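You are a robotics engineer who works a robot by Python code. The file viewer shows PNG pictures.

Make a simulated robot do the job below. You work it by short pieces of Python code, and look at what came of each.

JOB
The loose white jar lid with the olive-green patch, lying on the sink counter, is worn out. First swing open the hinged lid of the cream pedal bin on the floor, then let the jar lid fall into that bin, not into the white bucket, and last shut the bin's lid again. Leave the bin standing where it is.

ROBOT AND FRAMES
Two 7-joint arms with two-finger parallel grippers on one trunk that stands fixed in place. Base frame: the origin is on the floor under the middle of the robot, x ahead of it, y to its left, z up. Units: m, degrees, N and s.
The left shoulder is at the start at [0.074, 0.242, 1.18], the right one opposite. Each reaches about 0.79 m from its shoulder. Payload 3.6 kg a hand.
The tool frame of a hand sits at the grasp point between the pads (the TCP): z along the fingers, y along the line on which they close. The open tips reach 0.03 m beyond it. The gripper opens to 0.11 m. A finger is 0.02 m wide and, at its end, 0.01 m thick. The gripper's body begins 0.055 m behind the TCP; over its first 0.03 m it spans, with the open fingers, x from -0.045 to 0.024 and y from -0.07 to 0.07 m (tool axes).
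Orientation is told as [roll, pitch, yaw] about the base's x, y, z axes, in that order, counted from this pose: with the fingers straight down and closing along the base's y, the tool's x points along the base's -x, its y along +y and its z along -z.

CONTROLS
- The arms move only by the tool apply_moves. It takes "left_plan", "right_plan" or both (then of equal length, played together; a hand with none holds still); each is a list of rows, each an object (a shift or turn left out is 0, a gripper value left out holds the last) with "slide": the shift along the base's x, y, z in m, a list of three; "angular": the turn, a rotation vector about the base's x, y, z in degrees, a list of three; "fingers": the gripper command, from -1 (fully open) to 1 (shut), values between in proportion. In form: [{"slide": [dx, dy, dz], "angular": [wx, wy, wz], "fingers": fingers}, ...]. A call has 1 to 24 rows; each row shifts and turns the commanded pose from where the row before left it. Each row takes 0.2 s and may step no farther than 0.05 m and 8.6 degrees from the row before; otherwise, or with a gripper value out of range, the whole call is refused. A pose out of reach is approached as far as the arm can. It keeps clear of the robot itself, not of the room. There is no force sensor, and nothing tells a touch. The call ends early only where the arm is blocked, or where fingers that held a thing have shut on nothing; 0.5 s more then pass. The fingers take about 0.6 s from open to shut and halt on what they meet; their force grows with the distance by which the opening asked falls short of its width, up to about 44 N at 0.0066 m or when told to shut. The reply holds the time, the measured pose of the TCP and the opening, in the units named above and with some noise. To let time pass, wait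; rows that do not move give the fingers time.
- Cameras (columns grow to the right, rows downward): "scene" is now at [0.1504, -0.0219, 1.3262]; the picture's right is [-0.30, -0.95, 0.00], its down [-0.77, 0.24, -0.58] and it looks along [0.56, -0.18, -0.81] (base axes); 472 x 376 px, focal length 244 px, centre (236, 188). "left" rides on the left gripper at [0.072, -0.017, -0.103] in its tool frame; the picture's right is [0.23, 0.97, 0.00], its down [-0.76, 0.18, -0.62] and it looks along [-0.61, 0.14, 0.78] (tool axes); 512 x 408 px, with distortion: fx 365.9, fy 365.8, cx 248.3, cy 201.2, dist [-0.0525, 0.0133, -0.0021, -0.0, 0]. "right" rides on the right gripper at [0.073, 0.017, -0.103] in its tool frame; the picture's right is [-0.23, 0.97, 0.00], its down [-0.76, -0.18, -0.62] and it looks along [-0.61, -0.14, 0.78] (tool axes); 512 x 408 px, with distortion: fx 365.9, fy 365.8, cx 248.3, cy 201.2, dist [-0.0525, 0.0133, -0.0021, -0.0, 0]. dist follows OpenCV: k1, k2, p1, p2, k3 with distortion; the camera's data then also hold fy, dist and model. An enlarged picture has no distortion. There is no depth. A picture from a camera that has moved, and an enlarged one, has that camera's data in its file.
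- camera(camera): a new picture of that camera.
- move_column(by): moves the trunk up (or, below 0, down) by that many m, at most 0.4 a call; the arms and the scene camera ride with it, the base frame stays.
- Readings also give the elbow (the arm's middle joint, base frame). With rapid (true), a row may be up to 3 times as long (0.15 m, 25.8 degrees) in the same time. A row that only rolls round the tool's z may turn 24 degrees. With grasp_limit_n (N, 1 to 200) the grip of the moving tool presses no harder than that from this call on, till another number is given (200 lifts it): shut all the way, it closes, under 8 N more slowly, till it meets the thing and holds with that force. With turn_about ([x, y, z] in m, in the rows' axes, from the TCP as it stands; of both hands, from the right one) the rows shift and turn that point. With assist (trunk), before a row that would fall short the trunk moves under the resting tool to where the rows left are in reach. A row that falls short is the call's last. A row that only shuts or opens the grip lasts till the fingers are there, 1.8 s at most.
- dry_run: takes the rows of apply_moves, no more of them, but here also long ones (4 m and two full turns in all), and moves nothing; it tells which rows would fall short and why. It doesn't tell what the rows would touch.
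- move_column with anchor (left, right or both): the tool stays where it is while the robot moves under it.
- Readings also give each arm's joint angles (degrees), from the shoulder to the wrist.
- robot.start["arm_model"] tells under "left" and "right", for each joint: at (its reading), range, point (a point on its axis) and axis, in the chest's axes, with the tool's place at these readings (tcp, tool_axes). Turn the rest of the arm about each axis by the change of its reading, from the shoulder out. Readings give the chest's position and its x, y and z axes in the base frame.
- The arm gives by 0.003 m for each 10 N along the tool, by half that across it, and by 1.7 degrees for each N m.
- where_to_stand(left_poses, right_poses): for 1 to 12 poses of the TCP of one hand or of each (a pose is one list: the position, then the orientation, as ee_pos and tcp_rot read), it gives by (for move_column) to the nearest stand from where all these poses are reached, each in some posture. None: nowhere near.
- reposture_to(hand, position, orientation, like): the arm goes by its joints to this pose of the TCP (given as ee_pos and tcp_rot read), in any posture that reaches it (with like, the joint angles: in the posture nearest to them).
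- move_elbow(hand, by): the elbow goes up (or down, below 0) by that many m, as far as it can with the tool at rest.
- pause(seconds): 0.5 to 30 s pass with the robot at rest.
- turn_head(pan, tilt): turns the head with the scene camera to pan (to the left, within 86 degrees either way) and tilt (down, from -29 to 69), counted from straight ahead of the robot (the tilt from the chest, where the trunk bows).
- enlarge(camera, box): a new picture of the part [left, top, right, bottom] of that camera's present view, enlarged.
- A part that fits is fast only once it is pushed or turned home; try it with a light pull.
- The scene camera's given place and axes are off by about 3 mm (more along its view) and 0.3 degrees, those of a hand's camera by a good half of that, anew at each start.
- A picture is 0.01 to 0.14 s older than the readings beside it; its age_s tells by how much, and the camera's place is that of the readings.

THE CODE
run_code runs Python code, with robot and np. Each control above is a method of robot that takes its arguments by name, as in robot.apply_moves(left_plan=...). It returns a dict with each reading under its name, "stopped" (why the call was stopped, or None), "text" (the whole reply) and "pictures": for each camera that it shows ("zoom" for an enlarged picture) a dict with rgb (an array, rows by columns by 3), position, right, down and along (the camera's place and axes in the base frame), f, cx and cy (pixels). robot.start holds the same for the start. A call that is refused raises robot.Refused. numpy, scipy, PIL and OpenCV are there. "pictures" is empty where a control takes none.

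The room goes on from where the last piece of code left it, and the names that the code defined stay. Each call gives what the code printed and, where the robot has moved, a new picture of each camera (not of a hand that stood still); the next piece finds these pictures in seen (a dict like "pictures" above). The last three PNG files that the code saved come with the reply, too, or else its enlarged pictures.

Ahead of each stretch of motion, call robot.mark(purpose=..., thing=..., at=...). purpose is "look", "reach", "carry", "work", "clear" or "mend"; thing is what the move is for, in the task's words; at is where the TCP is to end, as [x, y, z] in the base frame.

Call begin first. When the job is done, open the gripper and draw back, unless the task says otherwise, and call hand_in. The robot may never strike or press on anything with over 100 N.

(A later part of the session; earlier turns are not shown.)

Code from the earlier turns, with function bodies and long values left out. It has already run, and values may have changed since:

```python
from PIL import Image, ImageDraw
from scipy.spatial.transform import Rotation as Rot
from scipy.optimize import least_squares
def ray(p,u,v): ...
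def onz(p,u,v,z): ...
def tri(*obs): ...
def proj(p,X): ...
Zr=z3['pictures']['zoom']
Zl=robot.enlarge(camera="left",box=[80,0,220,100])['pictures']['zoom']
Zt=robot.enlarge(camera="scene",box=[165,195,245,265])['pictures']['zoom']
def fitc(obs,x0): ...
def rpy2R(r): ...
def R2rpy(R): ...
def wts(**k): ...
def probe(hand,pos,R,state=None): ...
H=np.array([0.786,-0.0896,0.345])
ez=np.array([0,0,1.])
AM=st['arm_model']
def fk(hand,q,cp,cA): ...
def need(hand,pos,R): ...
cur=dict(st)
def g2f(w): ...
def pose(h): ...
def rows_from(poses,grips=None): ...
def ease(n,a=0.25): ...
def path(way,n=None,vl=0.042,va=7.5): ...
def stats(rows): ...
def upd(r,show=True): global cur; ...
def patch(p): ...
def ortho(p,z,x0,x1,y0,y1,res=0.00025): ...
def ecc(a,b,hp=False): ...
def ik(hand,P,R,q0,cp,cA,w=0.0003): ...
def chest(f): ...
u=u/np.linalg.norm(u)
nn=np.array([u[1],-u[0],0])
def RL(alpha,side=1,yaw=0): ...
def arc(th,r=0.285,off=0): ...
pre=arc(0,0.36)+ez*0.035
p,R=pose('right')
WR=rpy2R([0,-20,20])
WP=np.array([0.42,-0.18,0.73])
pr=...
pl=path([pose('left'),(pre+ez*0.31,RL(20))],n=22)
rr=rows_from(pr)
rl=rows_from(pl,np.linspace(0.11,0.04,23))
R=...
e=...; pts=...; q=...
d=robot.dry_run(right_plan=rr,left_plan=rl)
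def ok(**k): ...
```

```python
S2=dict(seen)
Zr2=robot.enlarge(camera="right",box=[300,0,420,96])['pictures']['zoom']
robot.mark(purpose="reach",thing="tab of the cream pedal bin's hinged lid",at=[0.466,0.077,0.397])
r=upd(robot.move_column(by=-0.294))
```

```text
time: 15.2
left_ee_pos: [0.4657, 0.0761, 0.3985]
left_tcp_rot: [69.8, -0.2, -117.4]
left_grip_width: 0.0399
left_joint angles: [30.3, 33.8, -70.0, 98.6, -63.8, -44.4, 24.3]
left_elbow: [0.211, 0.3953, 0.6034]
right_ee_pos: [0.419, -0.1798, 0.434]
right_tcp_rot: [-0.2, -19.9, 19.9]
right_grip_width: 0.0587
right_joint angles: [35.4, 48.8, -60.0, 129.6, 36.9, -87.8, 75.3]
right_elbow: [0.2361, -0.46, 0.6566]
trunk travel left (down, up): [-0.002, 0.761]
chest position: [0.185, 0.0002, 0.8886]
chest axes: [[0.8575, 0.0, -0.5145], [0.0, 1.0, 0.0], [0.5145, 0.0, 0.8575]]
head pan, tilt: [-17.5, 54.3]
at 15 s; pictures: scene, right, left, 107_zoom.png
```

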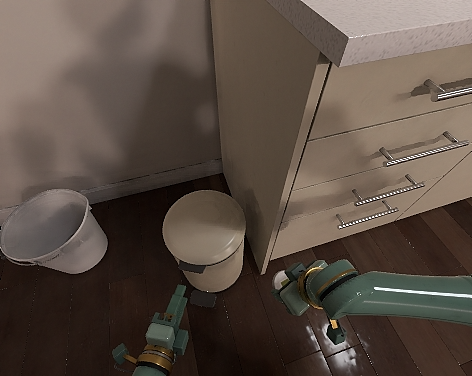

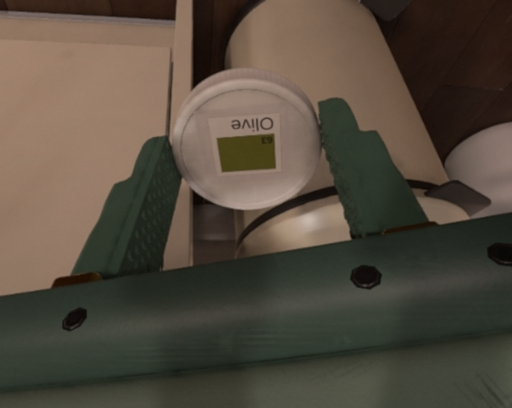

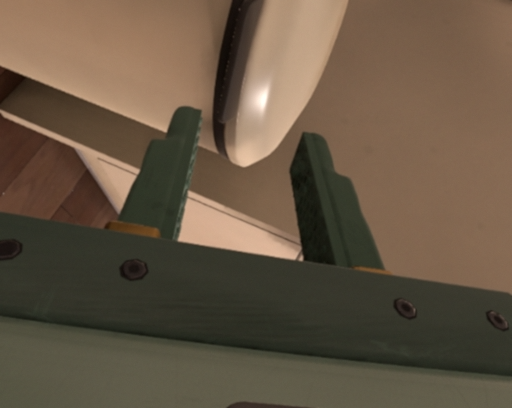

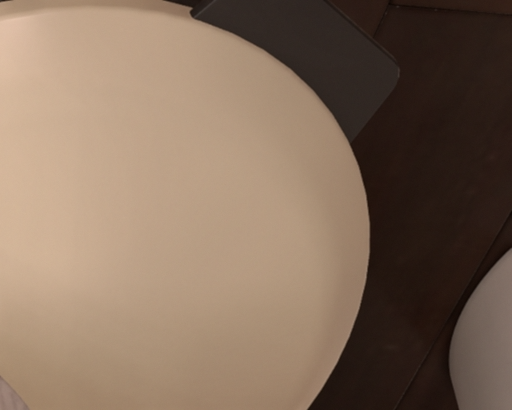

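```python
S3=dict(seen)
A=robot.enlarge(camera="scene",box=[150,183,262,280])['pictures']['zoom']
B=robot.enlarge(camera="right",box=[400,155,505,239])['pictures']['zoom']
C=robot.enlarge(camera="left",box=[160,0,380,176])['pictures']['zoom']
def save(p,name,s=2,g=0.6,pts=None):
    im=Image.fromarray((255*(p['rgb']/255.)**g).astype(np.uint8));im=im.resize((im.width*s,im.height*s),Image.BICUBIC)
    if pts is not None:
        dr=ImageDraw.Draw(im)
        for x,y in proj(p,pts)*s: dr.ellipse([x-1.5,y-1.5,x+1.5,y+1.5],fill=(255,0,0))
    im.save(name)
save(A,'a.png');save(B,'b.png');save(C,'c.png')
```

```text
at 15 s; pictures: a.png, b.png, c.png
```

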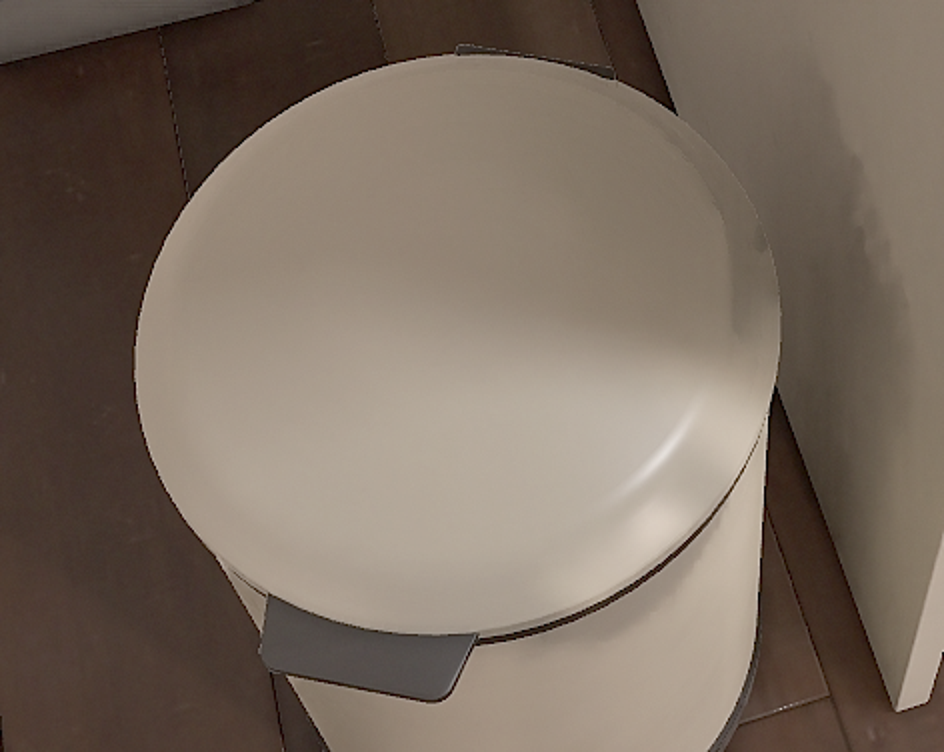

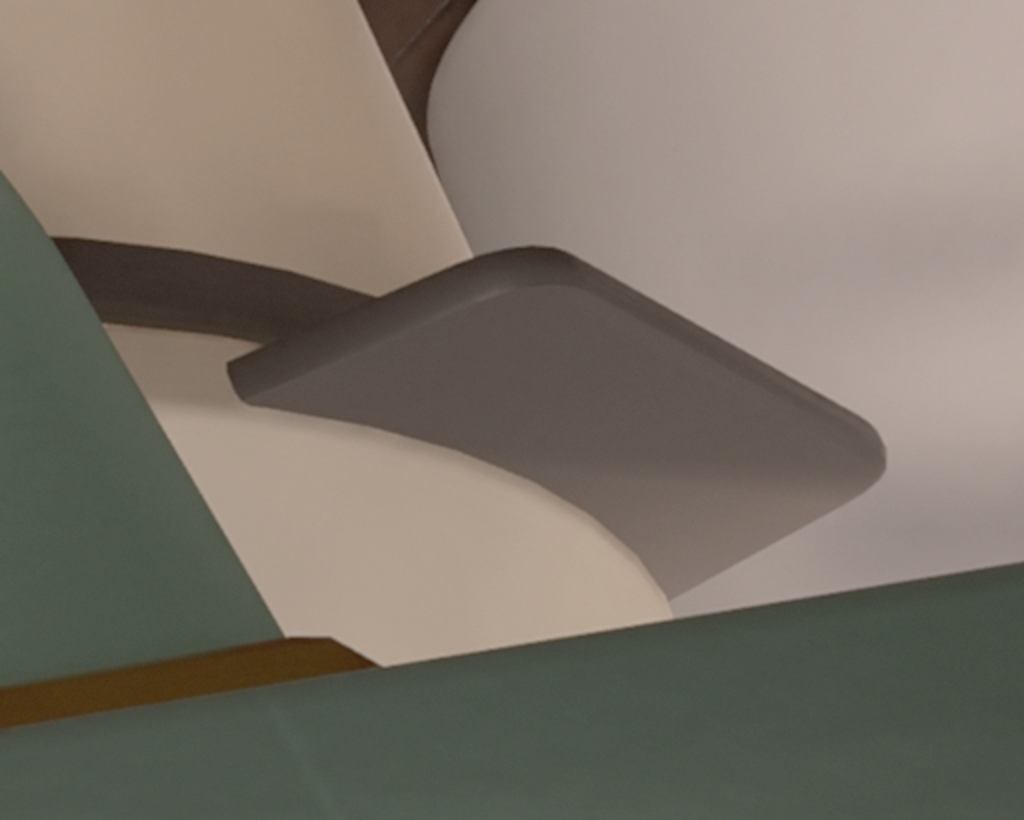

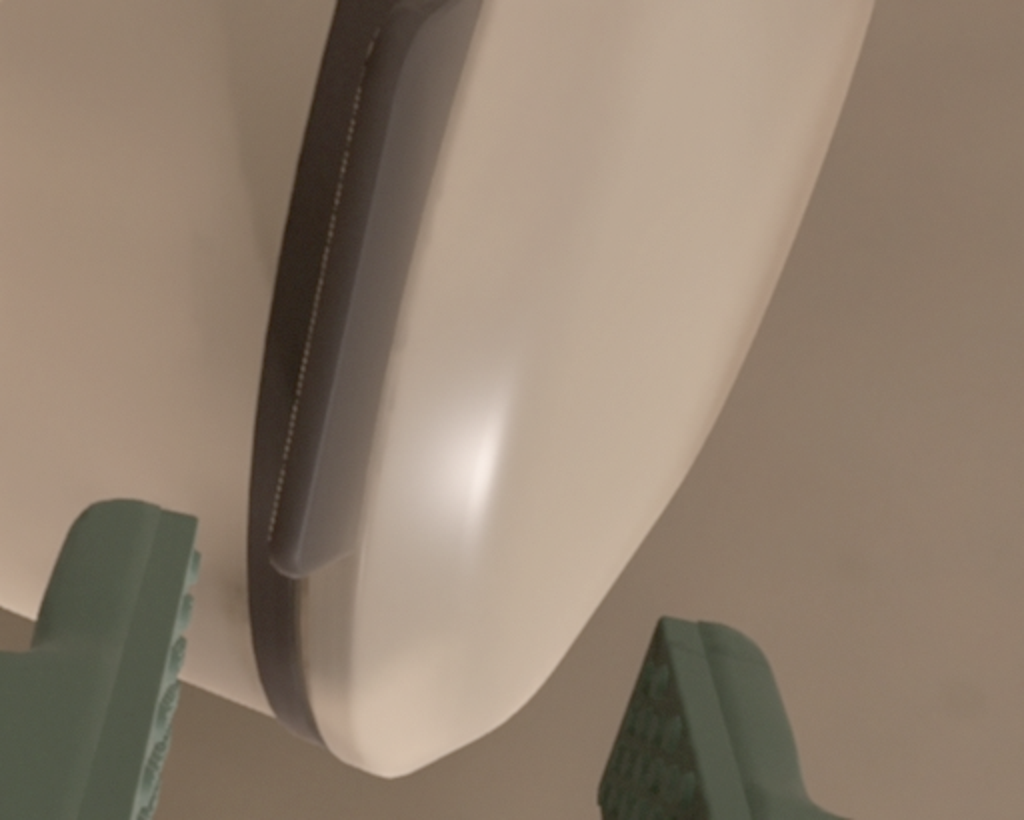

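```python
def fix(p):
    p=dict(p);p['cx']=p['cx']+p['f']*0.0075;p['cy']=p['cy']+p['f']*0.002;return p
Af=fix(A);Ztf=fix(Zt)
h=lambda x,y:(x/2,y/2)
c1=tri((Af,*h(443,695)),(B,*h(545,285)),(C,*h(303,568)));print('outer -y',c1)
c2=tri((Af,*h(263,662)),(B,*h(870,468)),(C,*h(425,12)),(Zr2,398,74));print('outer +y',c2)
print(tri((B,*h(545,285)),(C,*h(303,568))),tri((B,*h(870,468)),(C,*h(425,12))))
c3=tri((Af,*h(476,634)),(B,*h(248,404)),(Zr2,195,18));print('inner -y',c3)
c4=tri((Af,*h(269,594)),(Zr2,351,143),(Ztf,140,285));print('inner +y',c4)
print('hinge+y',tri((Af,*h(458,45)),(Ztf,228,26),(Zr,237,278),(Zl,197,296)))
print('hinge-y',tri((Af,*h(614,68)),(Ztf,303,38),(Zr,157,255),(Zl,110,234)))
pa=[h(*x) for x in [(135,365),(160,248),(250,135),(360,73),(680,117),(755,215),(780,320),(750,455),(640,582),(400,634),(215,555),(160,470)]]
print(fitc([(Af,pa),(Zr2,[(100,6),(250,43),(320,97),(364,182),(368,275),(345,350)])],[0.67,-0.03,0.35,0.12]))
for z in (0.345,0.355,0.365): print(z,onz(Af,*h(458,45),z),onz(Af,*h(614,68),z))
print('cabinet',onz(Af,*h(897,712),0),onz(Af,*h(640,10),0))
```

```text
outer -y (array([0.5321, 0.0104, 0.3561]), [np.float64(0.0017235501886526975), np.float64(0.0016393929774822374), np.float64(0.00016723431654548188)])
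outer +y (array([0.5632, 0.0677, 0.3542]), [np.float64(0.0012740162077503022), np.float64(0.0009561190491662921), np.float64(0.0025747419508649685), np.float64(0.0027824601724101825)])
(array([0.531 , 0.0114, 0.3561]), [np.float64(0.0003369339551119844), np.float64(0.0003369339551119002)]) (array([0.5638, 0.0693, 0.3548]), [np.float64(0.0011686409827839092), np.float64(0.001168640982783881)])
inner -y (array([ 0.5494, -0.0066,  0.3558]), [np.float64(0.0014943303007337683), np.float64(0.0009846524369669664), np.float64(0.0019175693805489544)])
inner +y (array([0.5879, 0.062 , 0.3516]), [np.float64(0.001145745230691168), np.float64(0.0014750041292960116), np.float64(0.0007069393683663351)])
hinge+y (array([ 0.8   , -0.0561,  0.3558]), [np.float64(0.0013502137391791884), np.float64(0.0005663054373583157), np.float64(0.00024979335371435213), np.float64(0.001998608846250756)])
hinge-y (array([ 0.7677, -0.1172,  0.356 ]), [np.float64(0.0014427326699251299), np.float64(0.0008418767825029374), np.float64(0.0022799889723625635), np.float64(0.0010230114342367118)])
(array([ 0.6743, -0.0289,  0.3543,  0.1259]), array([-0.0009,  0.0005,  0.0009,  0.0013,  0.0002, -0.0017, -0.0014,
        0.    ,  0.002 , -0.0014, -0.0008, -0.0023,  0.0013,  0.0008,
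        0.0008,  0.0003,  0.    ,  0.0001]))
0.345 [ 0.8092 -0.0576  0.345 ] [ 0.777  -0.1192  0.345 ]
0.355 [ 0.8019 -0.0571  0.355 ] [ 0.7701 -0.1178  0.355 ]
0.365 [ 0.7945 -0.0566  0.365 ] [ 0.7633 -0.1163  0.365 ]
cabinet [ 0.5697 -0.2001  0.    ] [ 1.0539 -0.1988  0.    ]
at 15 s; pictures: none, as the robot has not moved
```

```python
BC=np.array([0.6745,-0.029,0.35]);u=np.array([-0.882,0.471,0]);u/=np.linalg.norm(u);nn=np.array([u[1],-u[0],0])
H=BC-0.121*u
GAP=0.026
def alpha(th): return float(np.interp(th,[0,15,80,92,100,106],[12,17,55,56,52,45]))
def cage(th,extra=0,dr=0,al=None):
    al=alpha(th) if al is None else al
    phi=np.radians(th-al);rT=np.interp(th,[0,90,105],[0.250,0.243,0.238])+dr
    off=-0.0005-max(0,(0.267-rT)*np.tan(-phi))+extra
    R=RL(al);T=arc(th,rT,off)
    assert R[2,1]>0
    return T+R[:,1]*GAP/2-R[:,2]*0.03,R
P0,Rr=cage(0,-0.007);print(P0,R2rpy(Rr))
pa_=path([pose('left'),(P0-Rr[:,2]*0.03,Rr),(P0,Rr)],n=7)
ra=rows_from(pa_,[0.04,0.033]+[GAP]*6)
sw=rows_from([(P0,Rr)]+[cage(t) for t in np.linspace(7,105,15)])
q=cur['left_joint angles']
for t in (0,15,30,45,60,75,90,95,100,105):
    q,e,pts=ik('left',*cage(t),q,cur['chest position'],cur['chest axes']);print(t,q.round(),round(e,4),pts[3],cage(t)[0])
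ok(left_plan=ra+sw)
if ok(left_plan=ra+sw[:13]):
    robot.mark(purpose="reach",thing="tab of the cream pedal bin's hinged lid",at=list(map(float,P0)))
    r=upd(robot.apply_moves(left_plan=ra))
```

```text
[0.5372 0.0443 0.3578] [  78.        0.     -118.1028]
0 [ 43.  22. -76.  73. -81. -47.  51.] 0.0 [0.2701 0.3318 0.5866] [0.5372 0.0443 0.3648]
15 [ 48.  30. -79.  96. -49. -48.  22.] 0.0 [0.2906 0.3712 0.6076] [0.547  0.0391 0.4345]
30 [ 60.  31. -81. 109. -12. -59.   2.] 0.0 [0.3426 0.3789 0.6348] [0.573  0.0252 0.4981]
45 [ 72.  27. -79. 112.  18. -72.  -8.] 0.0 [0.3977 0.3575 0.6635] [0.6119 0.0044 0.5517]
60 [ 83.  19. -75. 102.  42. -79. -14.] 0.0 [0.4473 0.3168 0.6993] [ 0.6613 -0.0219  0.5923]
75 [ 92.   8. -71.  82.  59. -82. -25.] 0.0 [0.4808 0.2578 0.7373] [ 0.7178 -0.0521  0.6174]
90 [ 99.  -5. -68.  54.  64. -76. -40.] 0.0 [0.4914 0.1858 0.7734] [ 0.7754 -0.0829  0.6251]
95 [101. -10. -68.  44.  63. -69. -46.] 0.0 [0.4893 0.1622 0.7834] [ 0.7933 -0.0925  0.6224]
100 [102. -15. -68.  33.  62. -61. -53.] 0.0 [0.4841 0.1366 0.7933] [ 0.8103 -0.1015  0.6178]
105 [102. -18. -70.  25.  58. -48. -58.] 0.0 [0.4778 0.1208 0.7936] [ 0.8251 -0.1094  0.6107]
every row is in reach
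every row is in reach
time: 16.9
left_ee_pos: [0.536, 0.0452, 0.3547]
left_tcp_rot: [78.1, 0.3, -118.4]
left_grip_width: 0.026
left_joint angles: [41.0, 20.6, -73.5, 70.5, -87.3, -45.1, 53.6]
left_elbow: [0.264, 0.3228, 0.5836]
right_ee_pos: [0.419, -0.1789, 0.4354]
right_tcp_rot: [-0.2, -19.8, 19.9]
right_grip_width: 0.0587
right_joint angles: [35.3, 48.8, -60.1, 129.5, 36.7, -87.7, 75.4]
right_elbow: [0.2361, -0.46, 0.6566]
left joints allow a turn about the tool's z of: [230.0, -110.0]
trunk travel left (down, up): [-0.002, 0.761]
chest position: [0.1851, 0.0001, 0.8885]
chest axes: [[0.8574, 0.0001, -0.5146], [0.0, 1.0, 0.0001], [0.5146, -0.0001, 0.8574]]
head pan, tilt: [-17.5, 54.3]
at 17 s; pictures: scene, left
```

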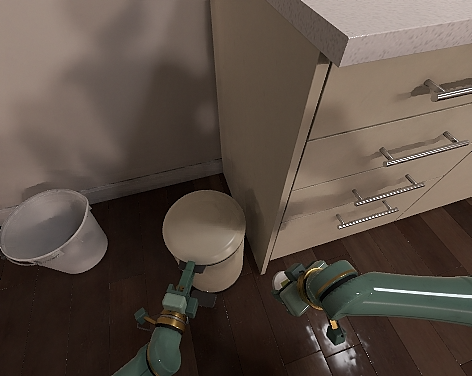

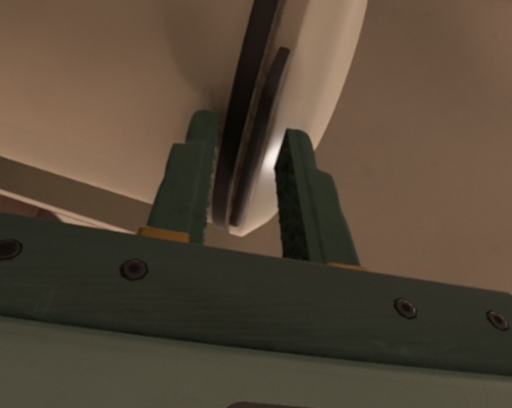

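```python
def tabpts(th):
    P=[arc(th,0.267,0.0025)+s*nn for s in np.linspace(-0.034,0.034,9)]
    for a in np.radians(np.arange(0,360,6)):
        P.append(arc(th,0.121+0.125*np.cos(a),0.003)+0.125*np.sin(a)*nn)
    return np.array(P)
def tips(hand='left'):
    p,R=pose(hand);w=cur[hand+'_grip_width']
    return np.array([p+R@np.array([sx*0.009,sy*w/2,0.03]) for sx in (1,-1) for sy in (1,-1)])
A1=robot.enlarge(camera="scene",box=[160,245,230,301])['pictures']['zoom']
save(fix(A1),'a.png',pts=np.r_[tabpts(0),tips()]);save(seen['left'],'b.png',pts=np.r_[tabpts(0),tips()])
print([(round((t-H)@u,4),round((t-H)@nn,4),round(t[2],4)) for t in tips()])
```

```text
[(np.float64(0.246), np.float64(0.009), np.float64(0.3613)), (np.float64(0.2514), np.float64(0.0092), np.float64(0.3358)), (np.float64(0.2461), np.float64(-0.009), np.float64(0.3612)), (np.float64(0.2515), np.float64(-0.0088), np.float64(0.3357))]
at 17 s; pictures: a.png, b.png
```

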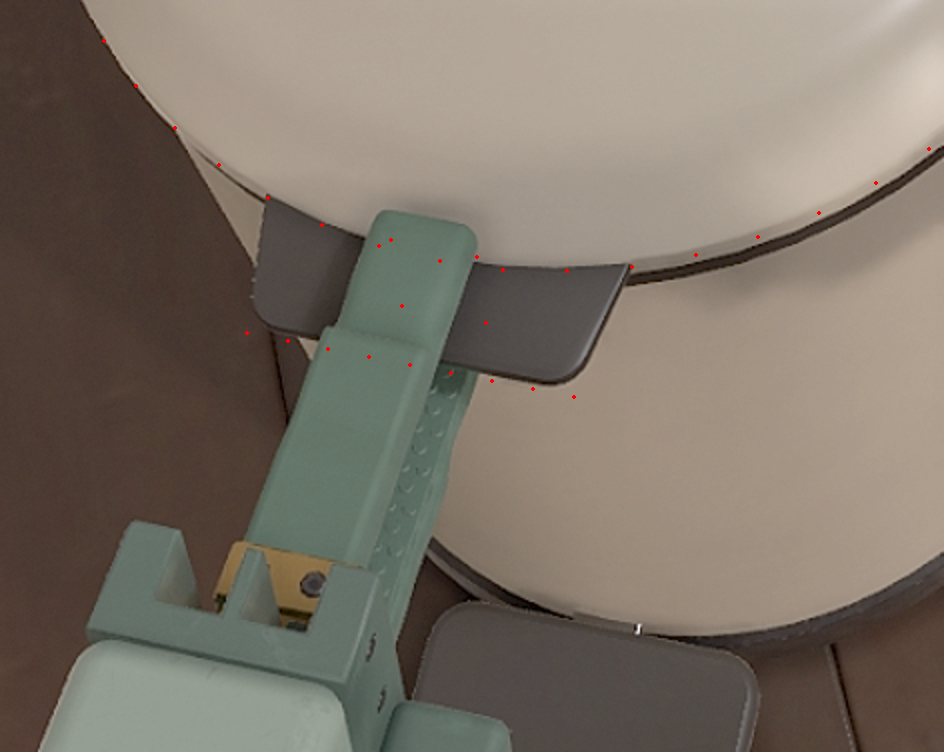

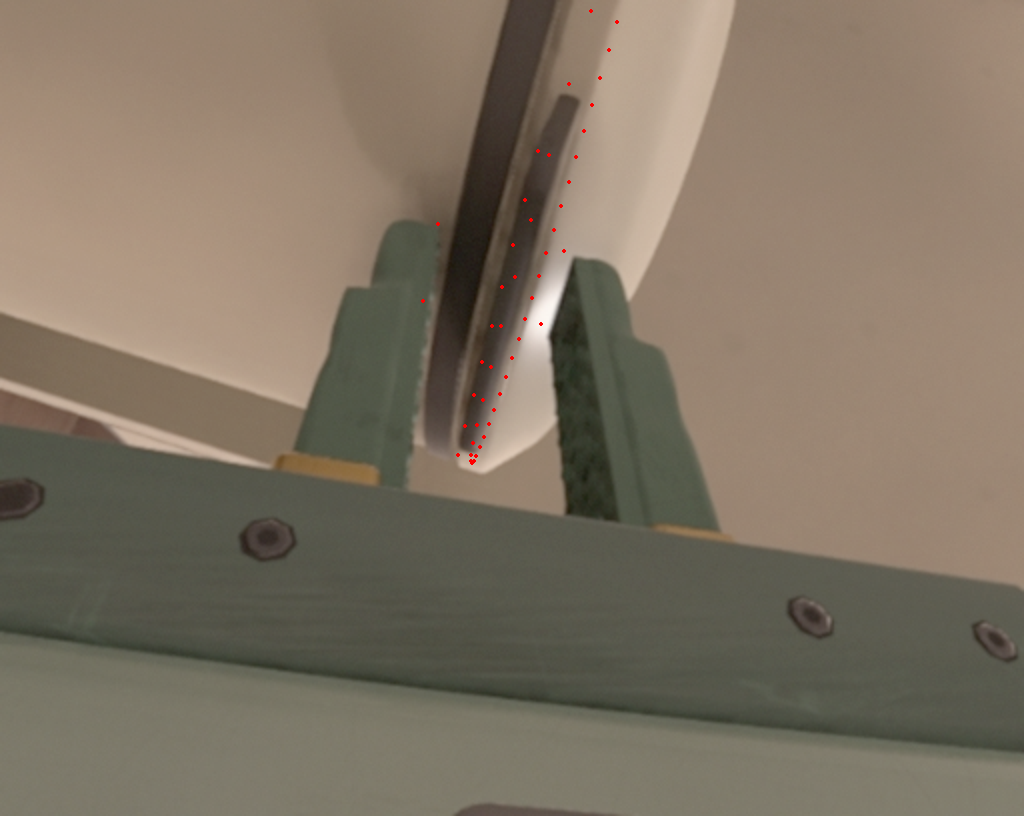

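```python
ths=60*ease(12,0.2)[1:]
p,R=pose('left')
rows=rows_from([((p+P0)/2,Rr)]+[cage(t) for t in ths]);print(stats(rows))
robot.mark(purpose="work",thing="hinged lid of the cream pedal bin",at=list(map(float,cage(90)[0])))
r=upd(robot.apply_moves(left_plan=rows))
print(cage(60)[0],R2rpy(cage(60)[1]))
A1=robot.enlarge(camera="scene",box=[130,120,290,290])['pictures']['zoom']
Lc=robot.camera(camera='left')['pictures']['left']
save(fix(A1),'a.png',pts=np.r_[tabpts(60),tabpts(0),tips()]);save(Lc,'b.png',pts=np.r_[tabpts(60),tips()])
```

```text
(12, np.float64(0.029440440452567322), np.float64(3.6286472148541216))
time: 19.8
left_ee_pos: [0.6616, -0.0232, 0.5963]
left_tcp_rot: [46.9, 0.2, -118.6]
left_grip_width: 0.0257
left_joint angles: [73.1, 15.1, -62.2, 102.9, 40.1, -84.4, -25.0]
left_elbow: [0.4183, 0.2979, 0.6579]
right_ee_pos: [0.4187, -0.1792, 0.4354]
right_tcp_rot: [-0.2, -19.8, 19.8]
right_grip_width: 0.0587
right_joint angles: [35.3, 48.8, -60.1, 129.5, 36.7, -87.7, 75.4]
right_elbow: [0.2361, -0.46, 0.6566]
left joints allow a turn about the tool's z of: [230.0, -140.0]
trunk travel left (down, up): [-0.002, 0.761]
chest position: [0.1849, 0.0002, 0.8884]
chest axes: [[0.8575, -0.0001, -0.5145], [0.0001, 1.0, -0.0001], [0.5145, 0.0, 0.8575]]
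head pan, tilt: [-17.5, 54.3]
[ 0.6613 -0.0219  0.5923] [  46.6923    0.     -118.1028]
at 20 s; pictures: scene, left, a.png, b.png
```

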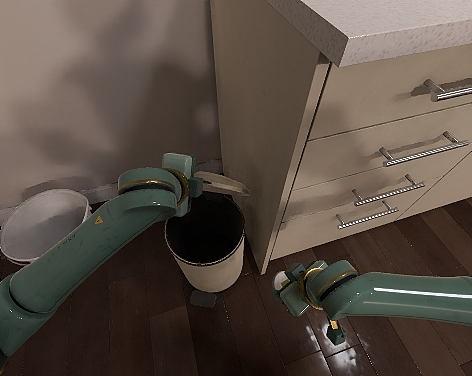

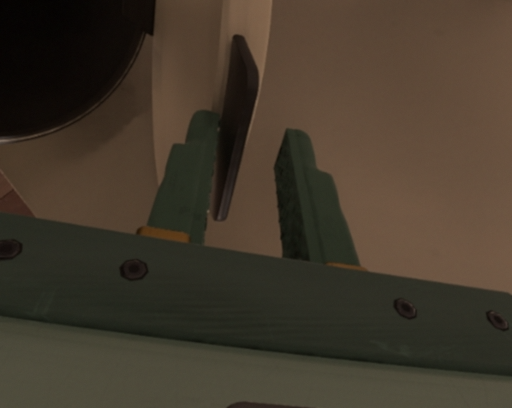

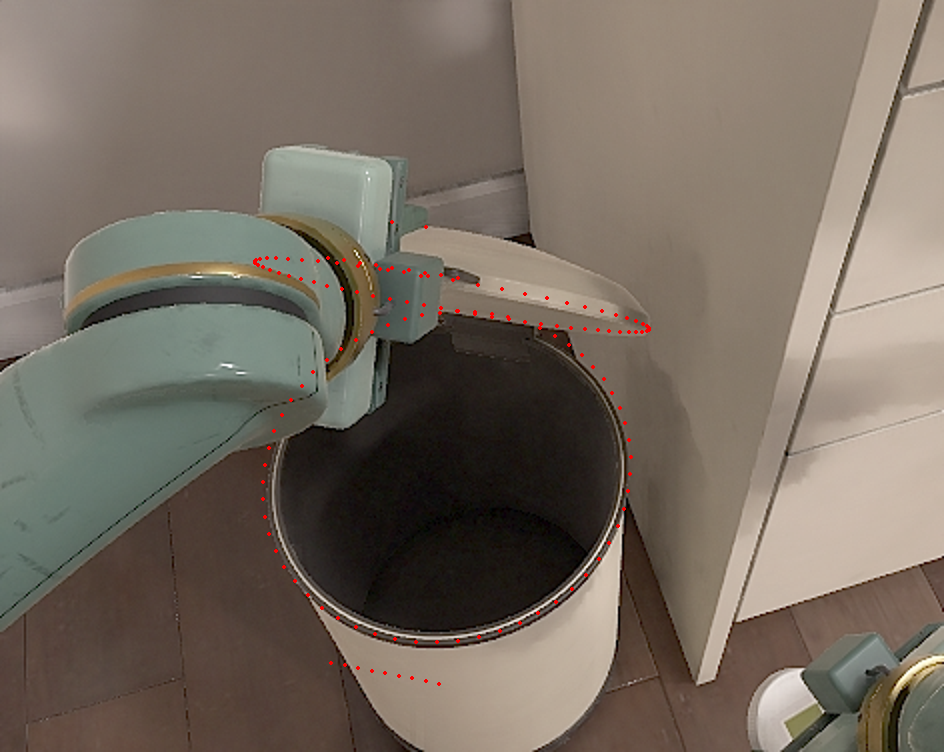

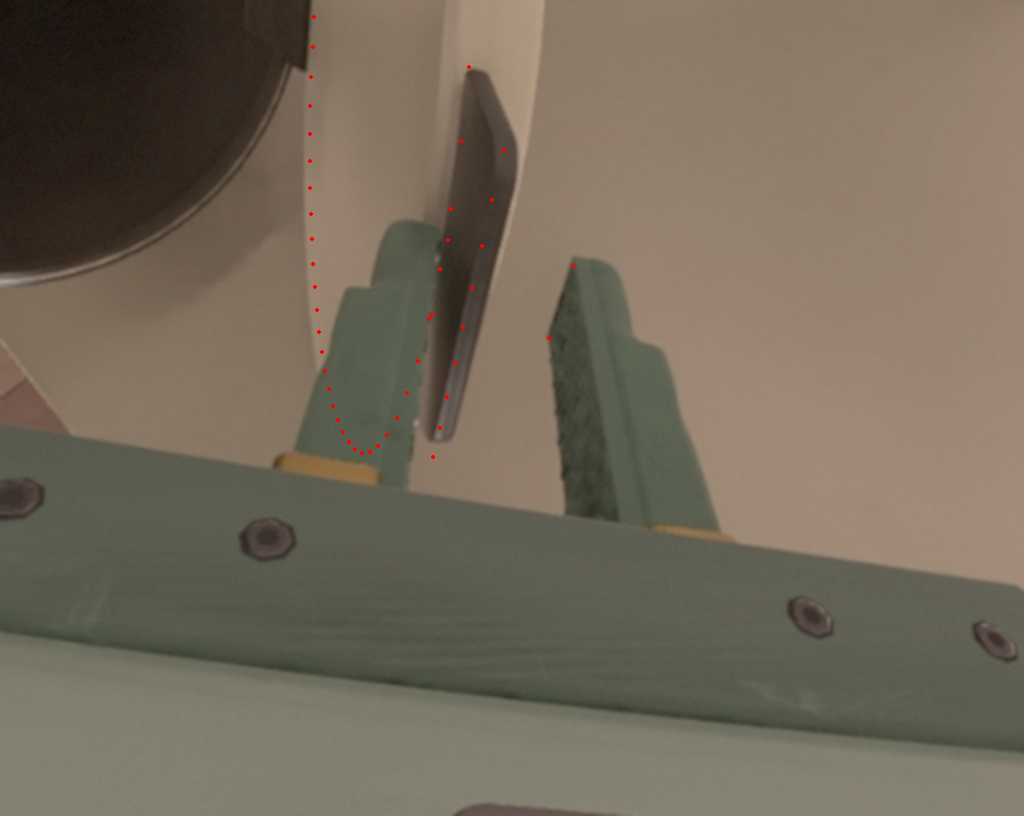

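```python
def onn(p,uu,vv,s):
    o,d=ray(p,uu,vv);X=o+d*(s-(o-H)@nn)/(d@nn);a=(X-H)@u;b=X[2]-H[2];return round(np.hypot(a,b),4),round(np.degrees(np.arctan2(b,a)),1)
print(onn(Lc,508/2,148/2,0.033),onn(Lc,441/2,440/2,-0.033))
ths=60+28*ease(7,0.25)[1:]
rows=rows_from([(pose('left')[0],cage(60)[1])]+[cage(t) for t in ths]);print(stats(rows))
if ok(left_plan=rows):
    robot.mark(purpose="work",thing="hinged lid of the cream pedal bin",at=list(map(float,cage(88)[0])))
    r=upd(robot.apply_moves(left_plan=rows))
def check(th):
    global A1,Lc
    print(cage(th)[0],R2rpy(cage(th)[1]))
    A1=robot.enlarge(camera="scene",box=[130,90,290,290])['pictures']['zoom']
    Lc=robot.camera(camera='left')['pictures']['left']
    save(fix(A1),'a.png',pts=np.r_[tabpts(th),tabpts(0),tips()]);save(Lc,'b.png',pts=np.r_[tabpts(th),tips()])
check(88)
```

```text
(np.float64(0.2631), np.float64(61.0)) (np.float64(0.2628), np.float64(61.1))
(7, np.float64(0.02438047933504962), np.float64(3.0968814968815037))
every row is in reach
time: 21.8
left_ee_pos: [0.7667, -0.0779, 0.622]
left_tcp_rot: [34.5, 0.0, -118.5]
left_grip_width: 0.0259
left_joint angles: [92.2, -5.5, -58.2, 59.7, 56.6, -82.4, -41.1]
left_elbow: [0.4813, 0.1858, 0.7455]
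right_ee_pos: [0.4191, -0.179, 0.4354]
right_tcp_rot: [-0.2, -19.8, 19.9]
right_grip_width: 0.0587
right_joint angles: [35.3, 48.7, -60.0, 129.6, 36.7, -87.8, 75.4]
right_elbow: [0.233, -0.4632, 0.6542]
left joints allow a turn about the tool's z of: [140.0, -230.0]
trunk travel left (down, up): [-0.002, 0.761]
chest position: [0.1854, -0.0, 0.8882]
chest axes: [[0.8571, -0.0001, -0.5151], [0.0002, 1.0, 0.0002], [0.5151, -0.0002, 0.8571]]
head pan, tilt: [-17.5, 54.3]
[ 0.7679 -0.0789  0.6251] [  34.3333    0.     -118.1028]
at 22 s; pictures: scene, left, a.png, b.png
```

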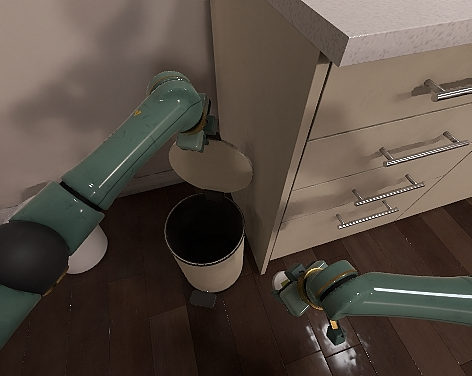

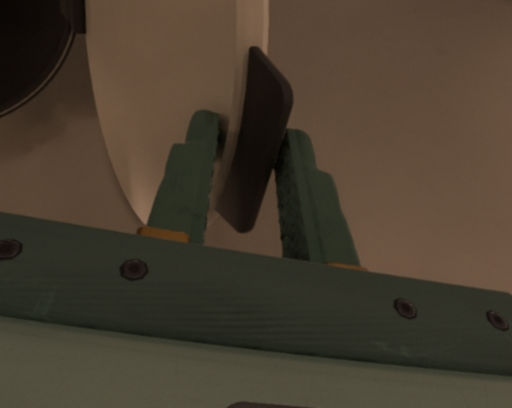

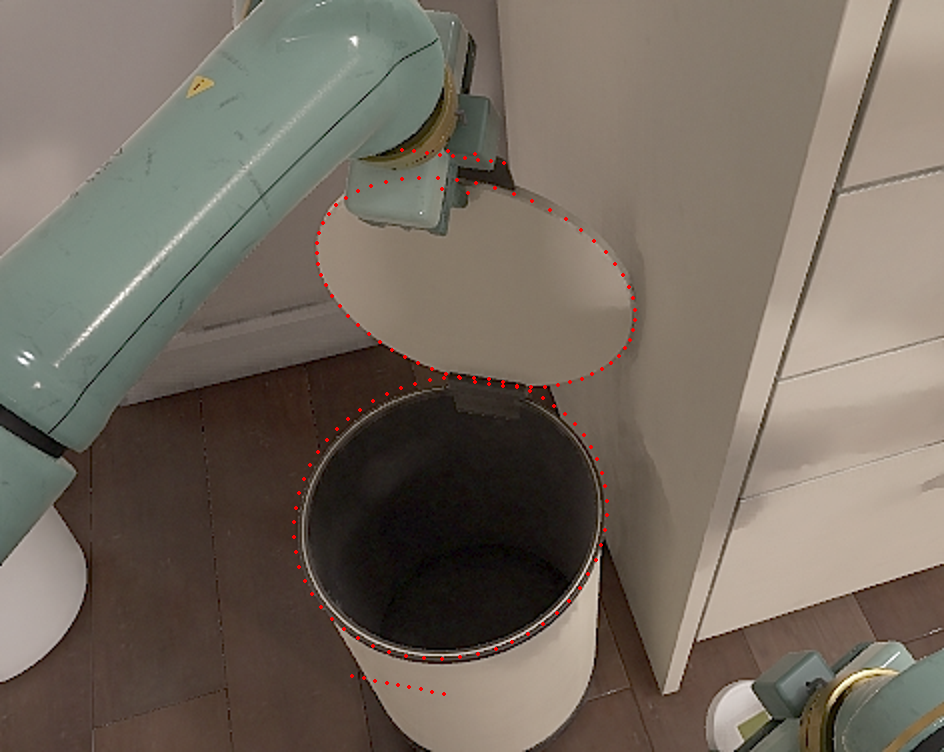

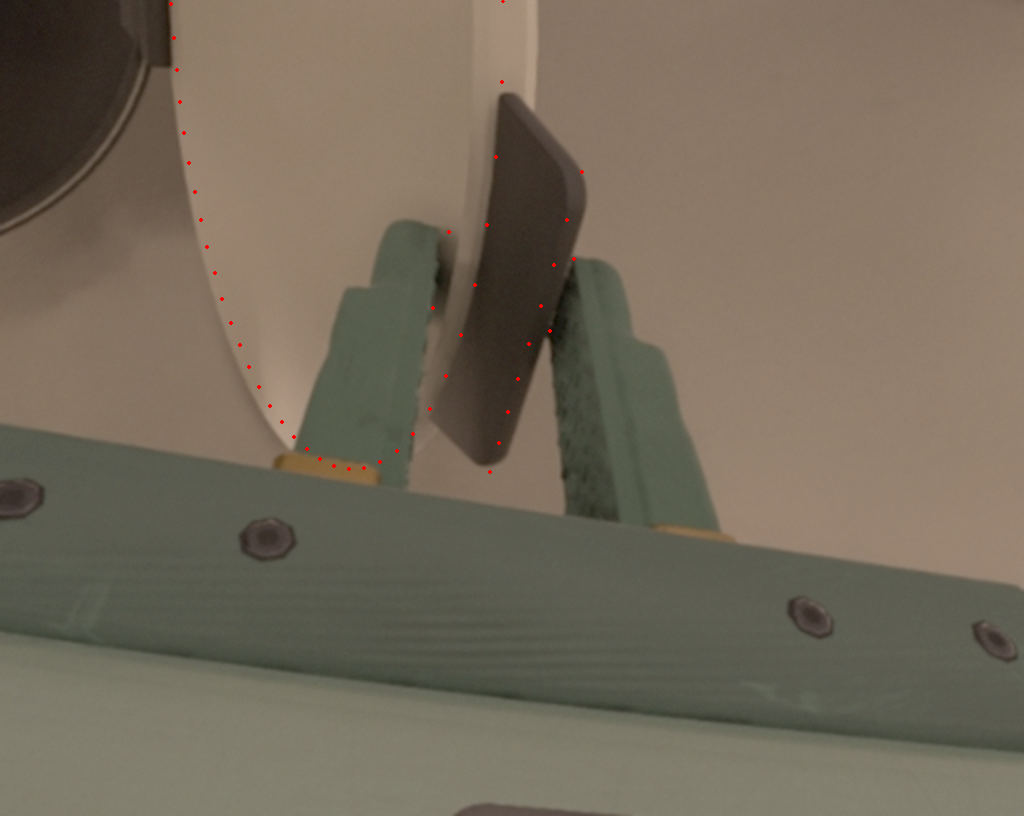

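```python
print('lid',onn(Lc,577/2,185/2,0.033),onn(Lc,493/2,463/2,-0.033))
RD=rpy2R([0,-38,12]);JD=BC+0.012*u;JD[2]=0.362
PD=JD-0.028*RD[:,2]
pr=path([pose('right'),(np.array([0.485,-0.09,0.44]),rpy2R([0,-28,16])),(np.array([0.585,-0.04,0.428]),rpy2R([0,-35,13])),(PD,RD)],n=11)
rr=rows_from(pr);print(stats(rr),PD)
def dcab(X):
    X=np.atleast_2d(X);x0=np.where(X[:,2]>0.83,0.525,0.55)
    return np.hypot(np.maximum(x0-X[:,0],0),np.maximum(X[:,1]+0.2,0)).min()
q=cur['right_joint angles']
for P,R in pr[1:]:
    q,e,pts=ik('right',P,R,q,cur['chest position'],cur['chest axes'])
    body=np.array([P+R@np.array([x,y,z]) for x in (-0.045,0.024) for y in (-0.075,0.075) for z in (-0.055,-0.11)])
    print(P,q.round(),pts[3],'forearm',round(dcab(np.linspace(pts[3],pts[5],20)),3),'body',round(dcab(body),3))
ok(right_plan=rr)
```

```text
lid (np.float64(0.2695), np.float64(88.0)) (np.float64(0.2657), np.float64(88.8))
(11, np.float64(0.03778917847965667), np.float64(2.963930790113635)) [ 0.6471 -0.0269  0.3841]
[ 0.4221 -0.1726  0.4361] [ 36.  47. -60. 129.  37. -89.  76.] [ 0.2357 -0.4532  0.6496] forearm 0.19 body 0.081
[ 0.432  -0.154   0.4378] [ 37.  43. -60. 128.  36. -91.  77.] [ 0.2407 -0.4366  0.6361] forearm 0.186 body 0.074
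[ 0.4508 -0.1256  0.4394] [ 38.  37. -61. 125.  34. -94.  78.] [ 0.2507 -0.4095  0.6183] forearm 0.181 body 0.059
[ 0.4744 -0.0992  0.44  ] [ 41.  31. -61. 120.  31. -94.  79.] [ 0.2636 -0.3828  0.6055] forearm 0.176 body 0.052
[ 0.5016 -0.0781  0.4395] [ 44.  27. -61. 115.  29. -93.  78.] [ 0.2792 -0.36    0.5986] forearm 0.168 body 0.055
[ 0.5344 -0.0597  0.4365] [ 47.  23. -62. 108.  27. -89.  78.] [ 0.2987 -0.3381  0.5963] forearm 0.154 body 0.065
[ 0.5686 -0.0453  0.4313] [ 51.  19. -62. 101.  25. -85.  77.] [ 0.3184 -0.3189  0.5979] forearm 0.139 body 0.071
[ 0.5998 -0.0359  0.4225] [ 54.  16. -63.  93.  23. -79.  75.] [ 0.3358 -0.303   0.6018] forearm 0.125 body 0.074
[ 0.6264 -0.0297  0.4035] [ 57.  13. -64.  83.  19. -71.  74.] [ 0.3506 -0.2869  0.6062] forearm 0.113 body 0.079
[ 0.642  -0.0274  0.3891] [ 59.  11. -65.  76.  17. -66.  73.] [ 0.359  -0.2758  0.6093] forearm 0.107 body 0.081
[ 0.6471 -0.0269  0.3841] [ 60.  10. -65.  74.  16. -64.  73.] [ 0.3617 -0.2718  0.6105] forearm 0.105 body 0.082
every row is in reach
at 22 s; pictures: scene
```

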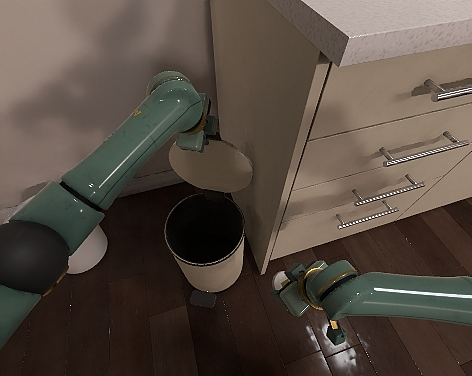

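```python
robot.mark(purpose="carry",thing="white jar lid with the olive-green patch",at=list(map(float,PD)))
r=upd(robot.apply_moves(right_plan=rr))
p,R=pose('right');print('jar lid from bin centre',p+0.028*R[:,2]-BC)
```

```text
time: 24.4
left_ee_pos: [0.7673, -0.077, 0.6217]
left_tcp_rot: [34.5, 0.0, -118.4]
left_grip_width: 0.0259
left_joint angles: [92.1, -5.4, -58.3, 59.8, 56.5, -82.3, -41.1]
left_elbow: [0.4789, 0.1833, 0.7427]
right_ee_pos: [0.6448, -0.0273, 0.3835]
right_tcp_rot: [0.3, -38.0, 11.9]
right_grip_width: 0.0587
right_joint angles: [58.5, 10.4, -64.0, 74.7, 15.9, -63.4, 72.5]
right_elbow: [0.3577, -0.2705, 0.6077]
right joints allow a turn about the tool's z of: [130.0, -310.0]
trunk travel left (down, up): [-0.002, 0.761]
chest position: [0.1852, 0.0001, 0.8886]
chest axes: [[0.8574, 0.0, -0.5146], [0.0, 1.0, 0.0001], [0.5146, -0.0001, 0.8574]]
head pan, tilt: [-17.5, 54.3]
jar lid from bin centre [-0.0129  0.0054  0.0114]
at 24 s; pictures: scene, right
```

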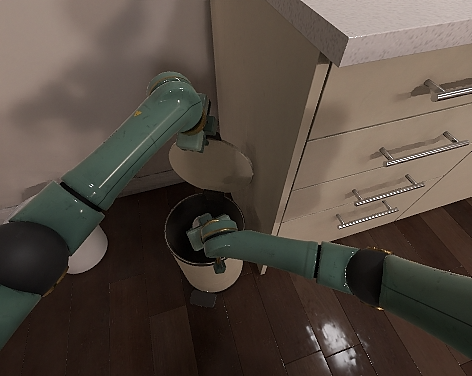

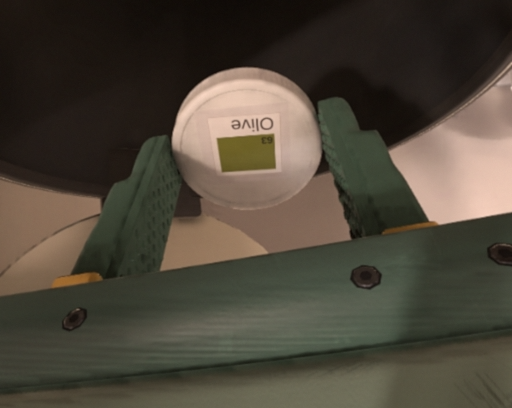

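```python
END=np.array([0.43,-0.14,0.45])
pr=path([pose('right'),(np.array([0.585,-0.04,0.43]),RD),(np.array([0.485,-0.088,0.447]),RD),(END,RD)],n=9)
rr=[{"fingers":-1}]+rows_from(pr);print(stats(rr[1:]))
if ok(right_plan=rr):
    robot.mark(purpose="clear",thing="white jar lid with the olive-green patch",at=list(map(float,END)))
    r=upd(robot.apply_moves(right_plan=rr))
A2=robot.enlarge(camera="scene",box=[155,185,260,275])['pictures']['zoom'];save(A2,'a.png')
```

```text
(9, np.float64(0.040586584753990206), np.float64(0.12772036218444566))
every row is in reach
time: 27.3
left_ee_pos: [0.7673, -0.0771, 0.6218]
left_tcp_rot: [34.5, 0.0, -118.4]
left_grip_width: 0.0259
left_joint angles: [92.1, -5.4, -58.2, 59.8, 56.5, -82.3, -41.1]
left_elbow: [0.4789, 0.1833, 0.7427]
right_ee_pos: [0.4321, -0.1402, 0.45]
right_tcp_rot: [0.3, -38.0, 11.9]
right_grip_width: 0.1097
right_joint angles: [29.8, 42.6, -63.3, 129.4, 7.0, -83.2, 87.7]
right_elbow: [0.2088, -0.4331, 0.6297]
right joints allow a turn about the tool's z of: [150.0, -330.0]
trunk travel left (down, up): [-0.002, 0.761]
chest position: [0.1852, 0.0001, 0.8884]
chest axes: [[0.8573, 0.0001, -0.5147], [0.0, 1.0, 0.0001], [0.5147, -0.0001, 0.8573]]
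head pan, tilt: [-17.5, 54.3]
at 27 s; pictures: scene, right, a.png
```

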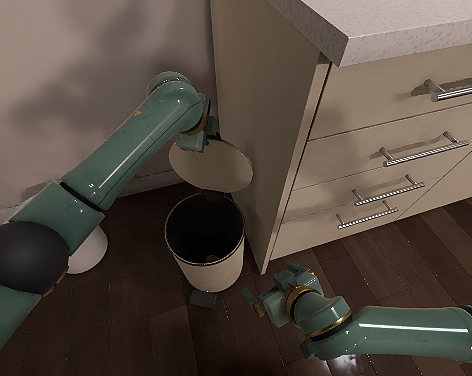

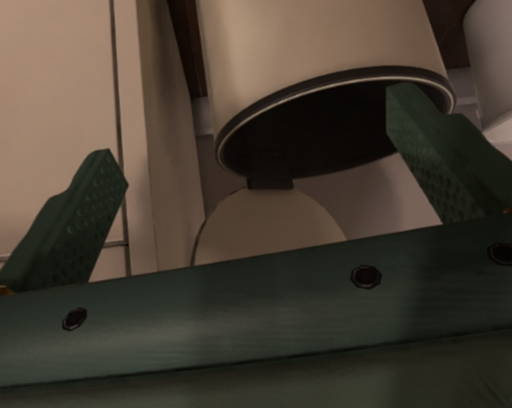

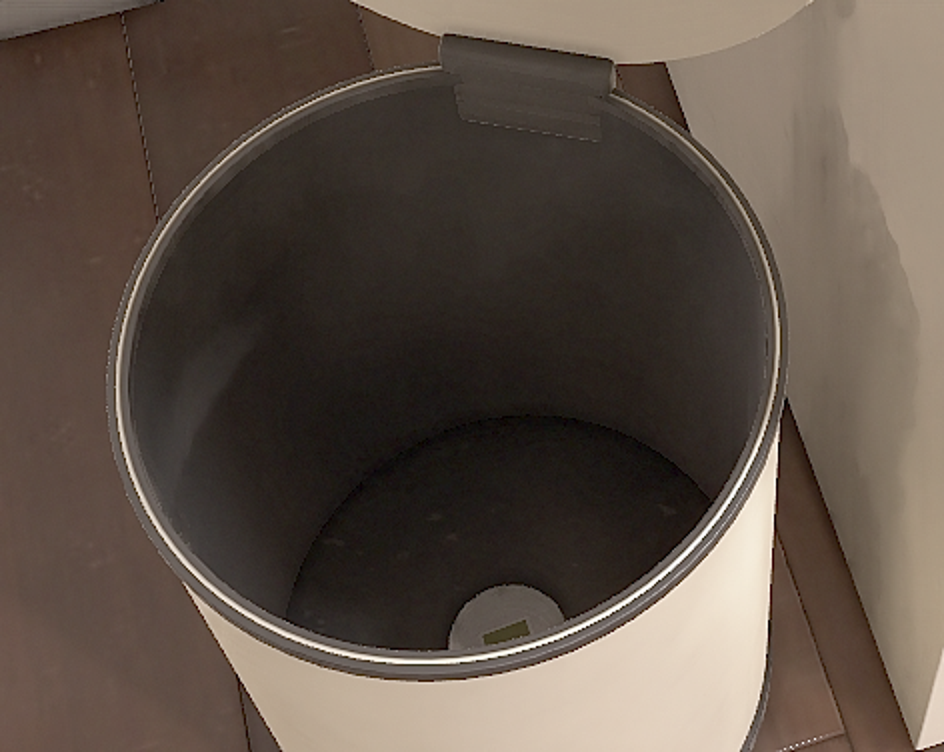

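```python
ths=88*(1-ease(18,0.22)[1:])
ps=[cage(t,extra=float(np.interp(t,[0,10],[-0.007,0])),dr=float(np.interp(t,[0,10,30],[0.002,0.002,0]))) for t in ths]
rows=rows_from([(pose('left')[0],cage(88)[1])]+ps);print(stats(rows),ps[-1][0])
if ok(left_plan=rows):
    robot.mark(purpose="work",thing="hinged lid of the cream pedal bin",at=list(map(float,ps[-1][0])))
    r=upd(robot.apply_moves(left_plan=rows))
A3=robot.enlarge(camera="scene",box=[150,183,262,280])['pictures']['zoom'];save(fix(A3),'a.png',pts=np.r_[tabpts(0),tips()])
C3=robot.enlarge(camera="left",box=[120,20,390,240])['pictures']['zoom'];save(C3,'b.png',pts=np.r_[tabpts(0),tips()])
```

```text
(18, np.float64(0.02988999821387069), np.float64(3.6641505257332714)) [0.5354 0.0453 0.3583]
every row is in reach
time: 31.2
left_ee_pos: [0.5342, 0.0448, 0.3574]
left_tcp_rot: [78.1, -0.1, -118.4]
left_grip_width: 0.0259
left_joint angles: [38.5, 20.2, -69.3, 71.5, -91.3, -42.2, 53.2]
left_elbow: [0.2522, 0.3242, 0.5807]
right_ee_pos: [0.4319, -0.1401, 0.4501]
right_tcp_rot: [0.3, -38.0, 12.0]
right_grip_width: 0.1097
right_joint angles: [29.7, 42.5, -63.3, 129.5, 7.1, -83.4, 87.7]
right_elbow: [0.2088, -0.4331, 0.6297]
left joints allow a turn about the tool's z of: [250.0, -110.0]
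trunk travel left (down, up): [-0.002, 0.761]
chest position: [0.1852, 0.0001, 0.8883]
chest axes: [[0.8572, 0.0001, -0.515], [0.0, 1.0, 0.0001], [0.515, -0.0001, 0.8572]]
head pan, tilt: [-17.5, 54.3]
at 31 s; pictures: scene, left, a.png, b.png
```

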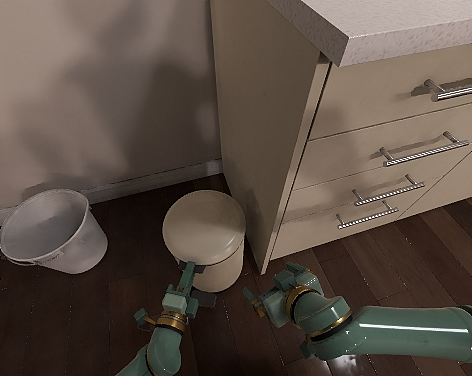

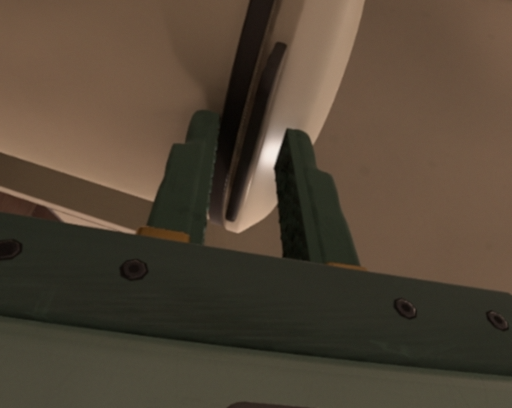

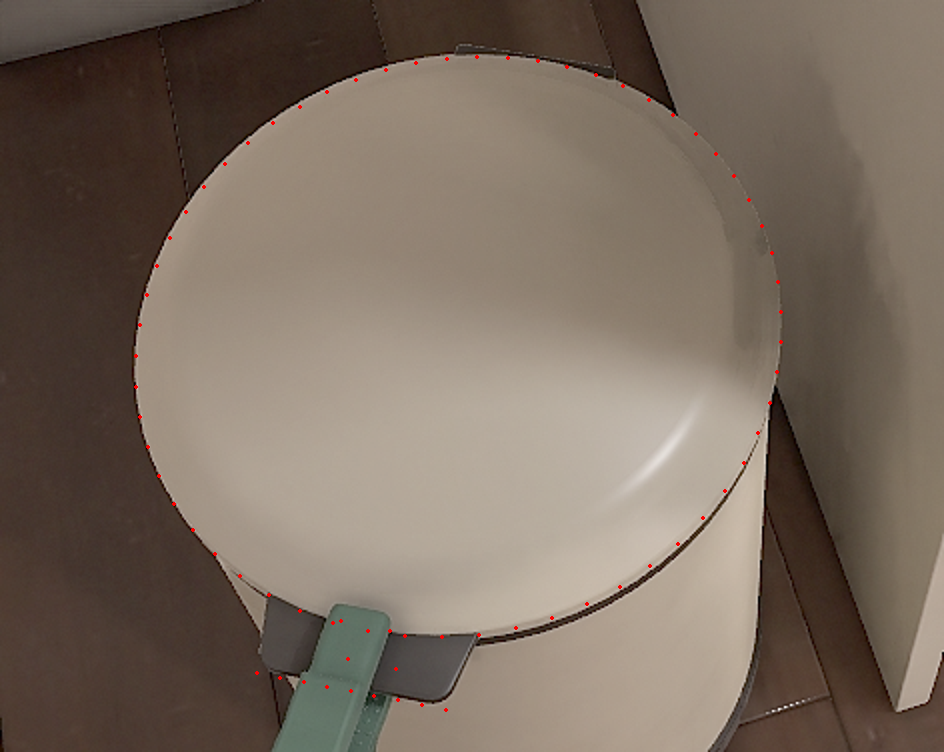

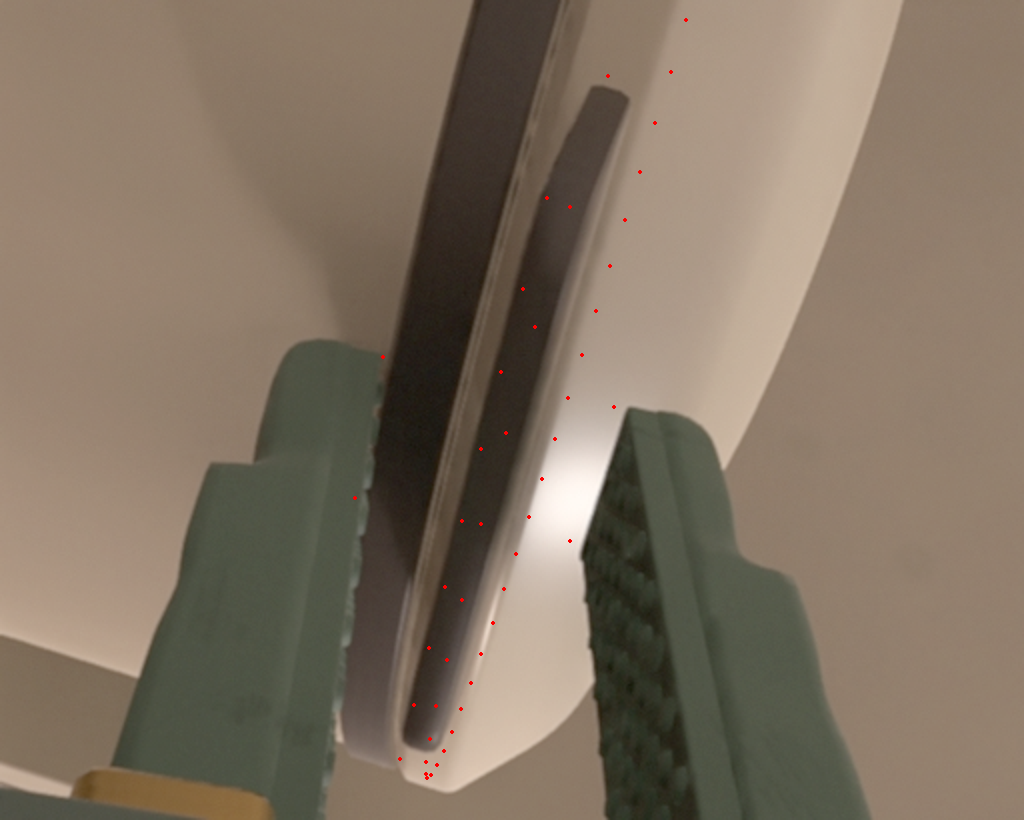

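```python
p,R=pose('left')
E=p+u*0.11+ez*0.06
pl=path([(p,R),(p-0.035*R[:,2],R),(E,R)],n=6)
rows=rows_from(pl,[GAP,GAP,0.05,0.08,0.11,0.11,0.11]);print(stats(rows))
if ok(left_plan=rows):
    robot.mark(purpose="clear",thing="hinged lid of the cream pedal bin",at=list(map(float,E)))
    r=upd(robot.apply_moves(left_plan=rows))
A4=robot.enlarge(camera="scene",box=[150,183,262,280])['pictures']['zoom']
Image.fromarray(np.hstack([A['rgb'],A4['rgb']])).save('before_after.png')
```

```text
(6, np.float64(0.02865585486217947), np.float64(0.0))
every row is in reach
time: 32.8
left_ee_pos: [0.4378, 0.097, 0.4183]
left_tcp_rot: [78.0, 0.0, -118.3]
left_grip_width: 0.1098
left_joint angles: [22.8, 37.0, -65.6, 100.0, -85.3, -45.9, 40.3]
left_elbow: [0.1755, 0.408, 0.6158]
right_ee_pos: [0.4319, -0.1402, 0.4501]
right_tcp_rot: [0.3, -38.0, 12.0]
right_grip_width: 0.1097
right_joint angles: [29.7, 42.5, -63.3, 129.5, 7.1, -83.4, 87.7]
right_elbow: [0.2088, -0.4331, 0.6297]
left joints allow a turn about the tool's z of: [220.0, -130.0]
trunk travel left (down, up): [-0.002, 0.761]
chest position: [0.1851, 0.0002, 0.8883]
chest axes: [[0.8572, 0.0, -0.5149], [0.0, 1.0, 0.0], [0.5149, 0.0, 0.8572]]
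head pan, tilt: [-17.5, 54.3]
at 33 s; pictures: scene, left, before_after.png
```

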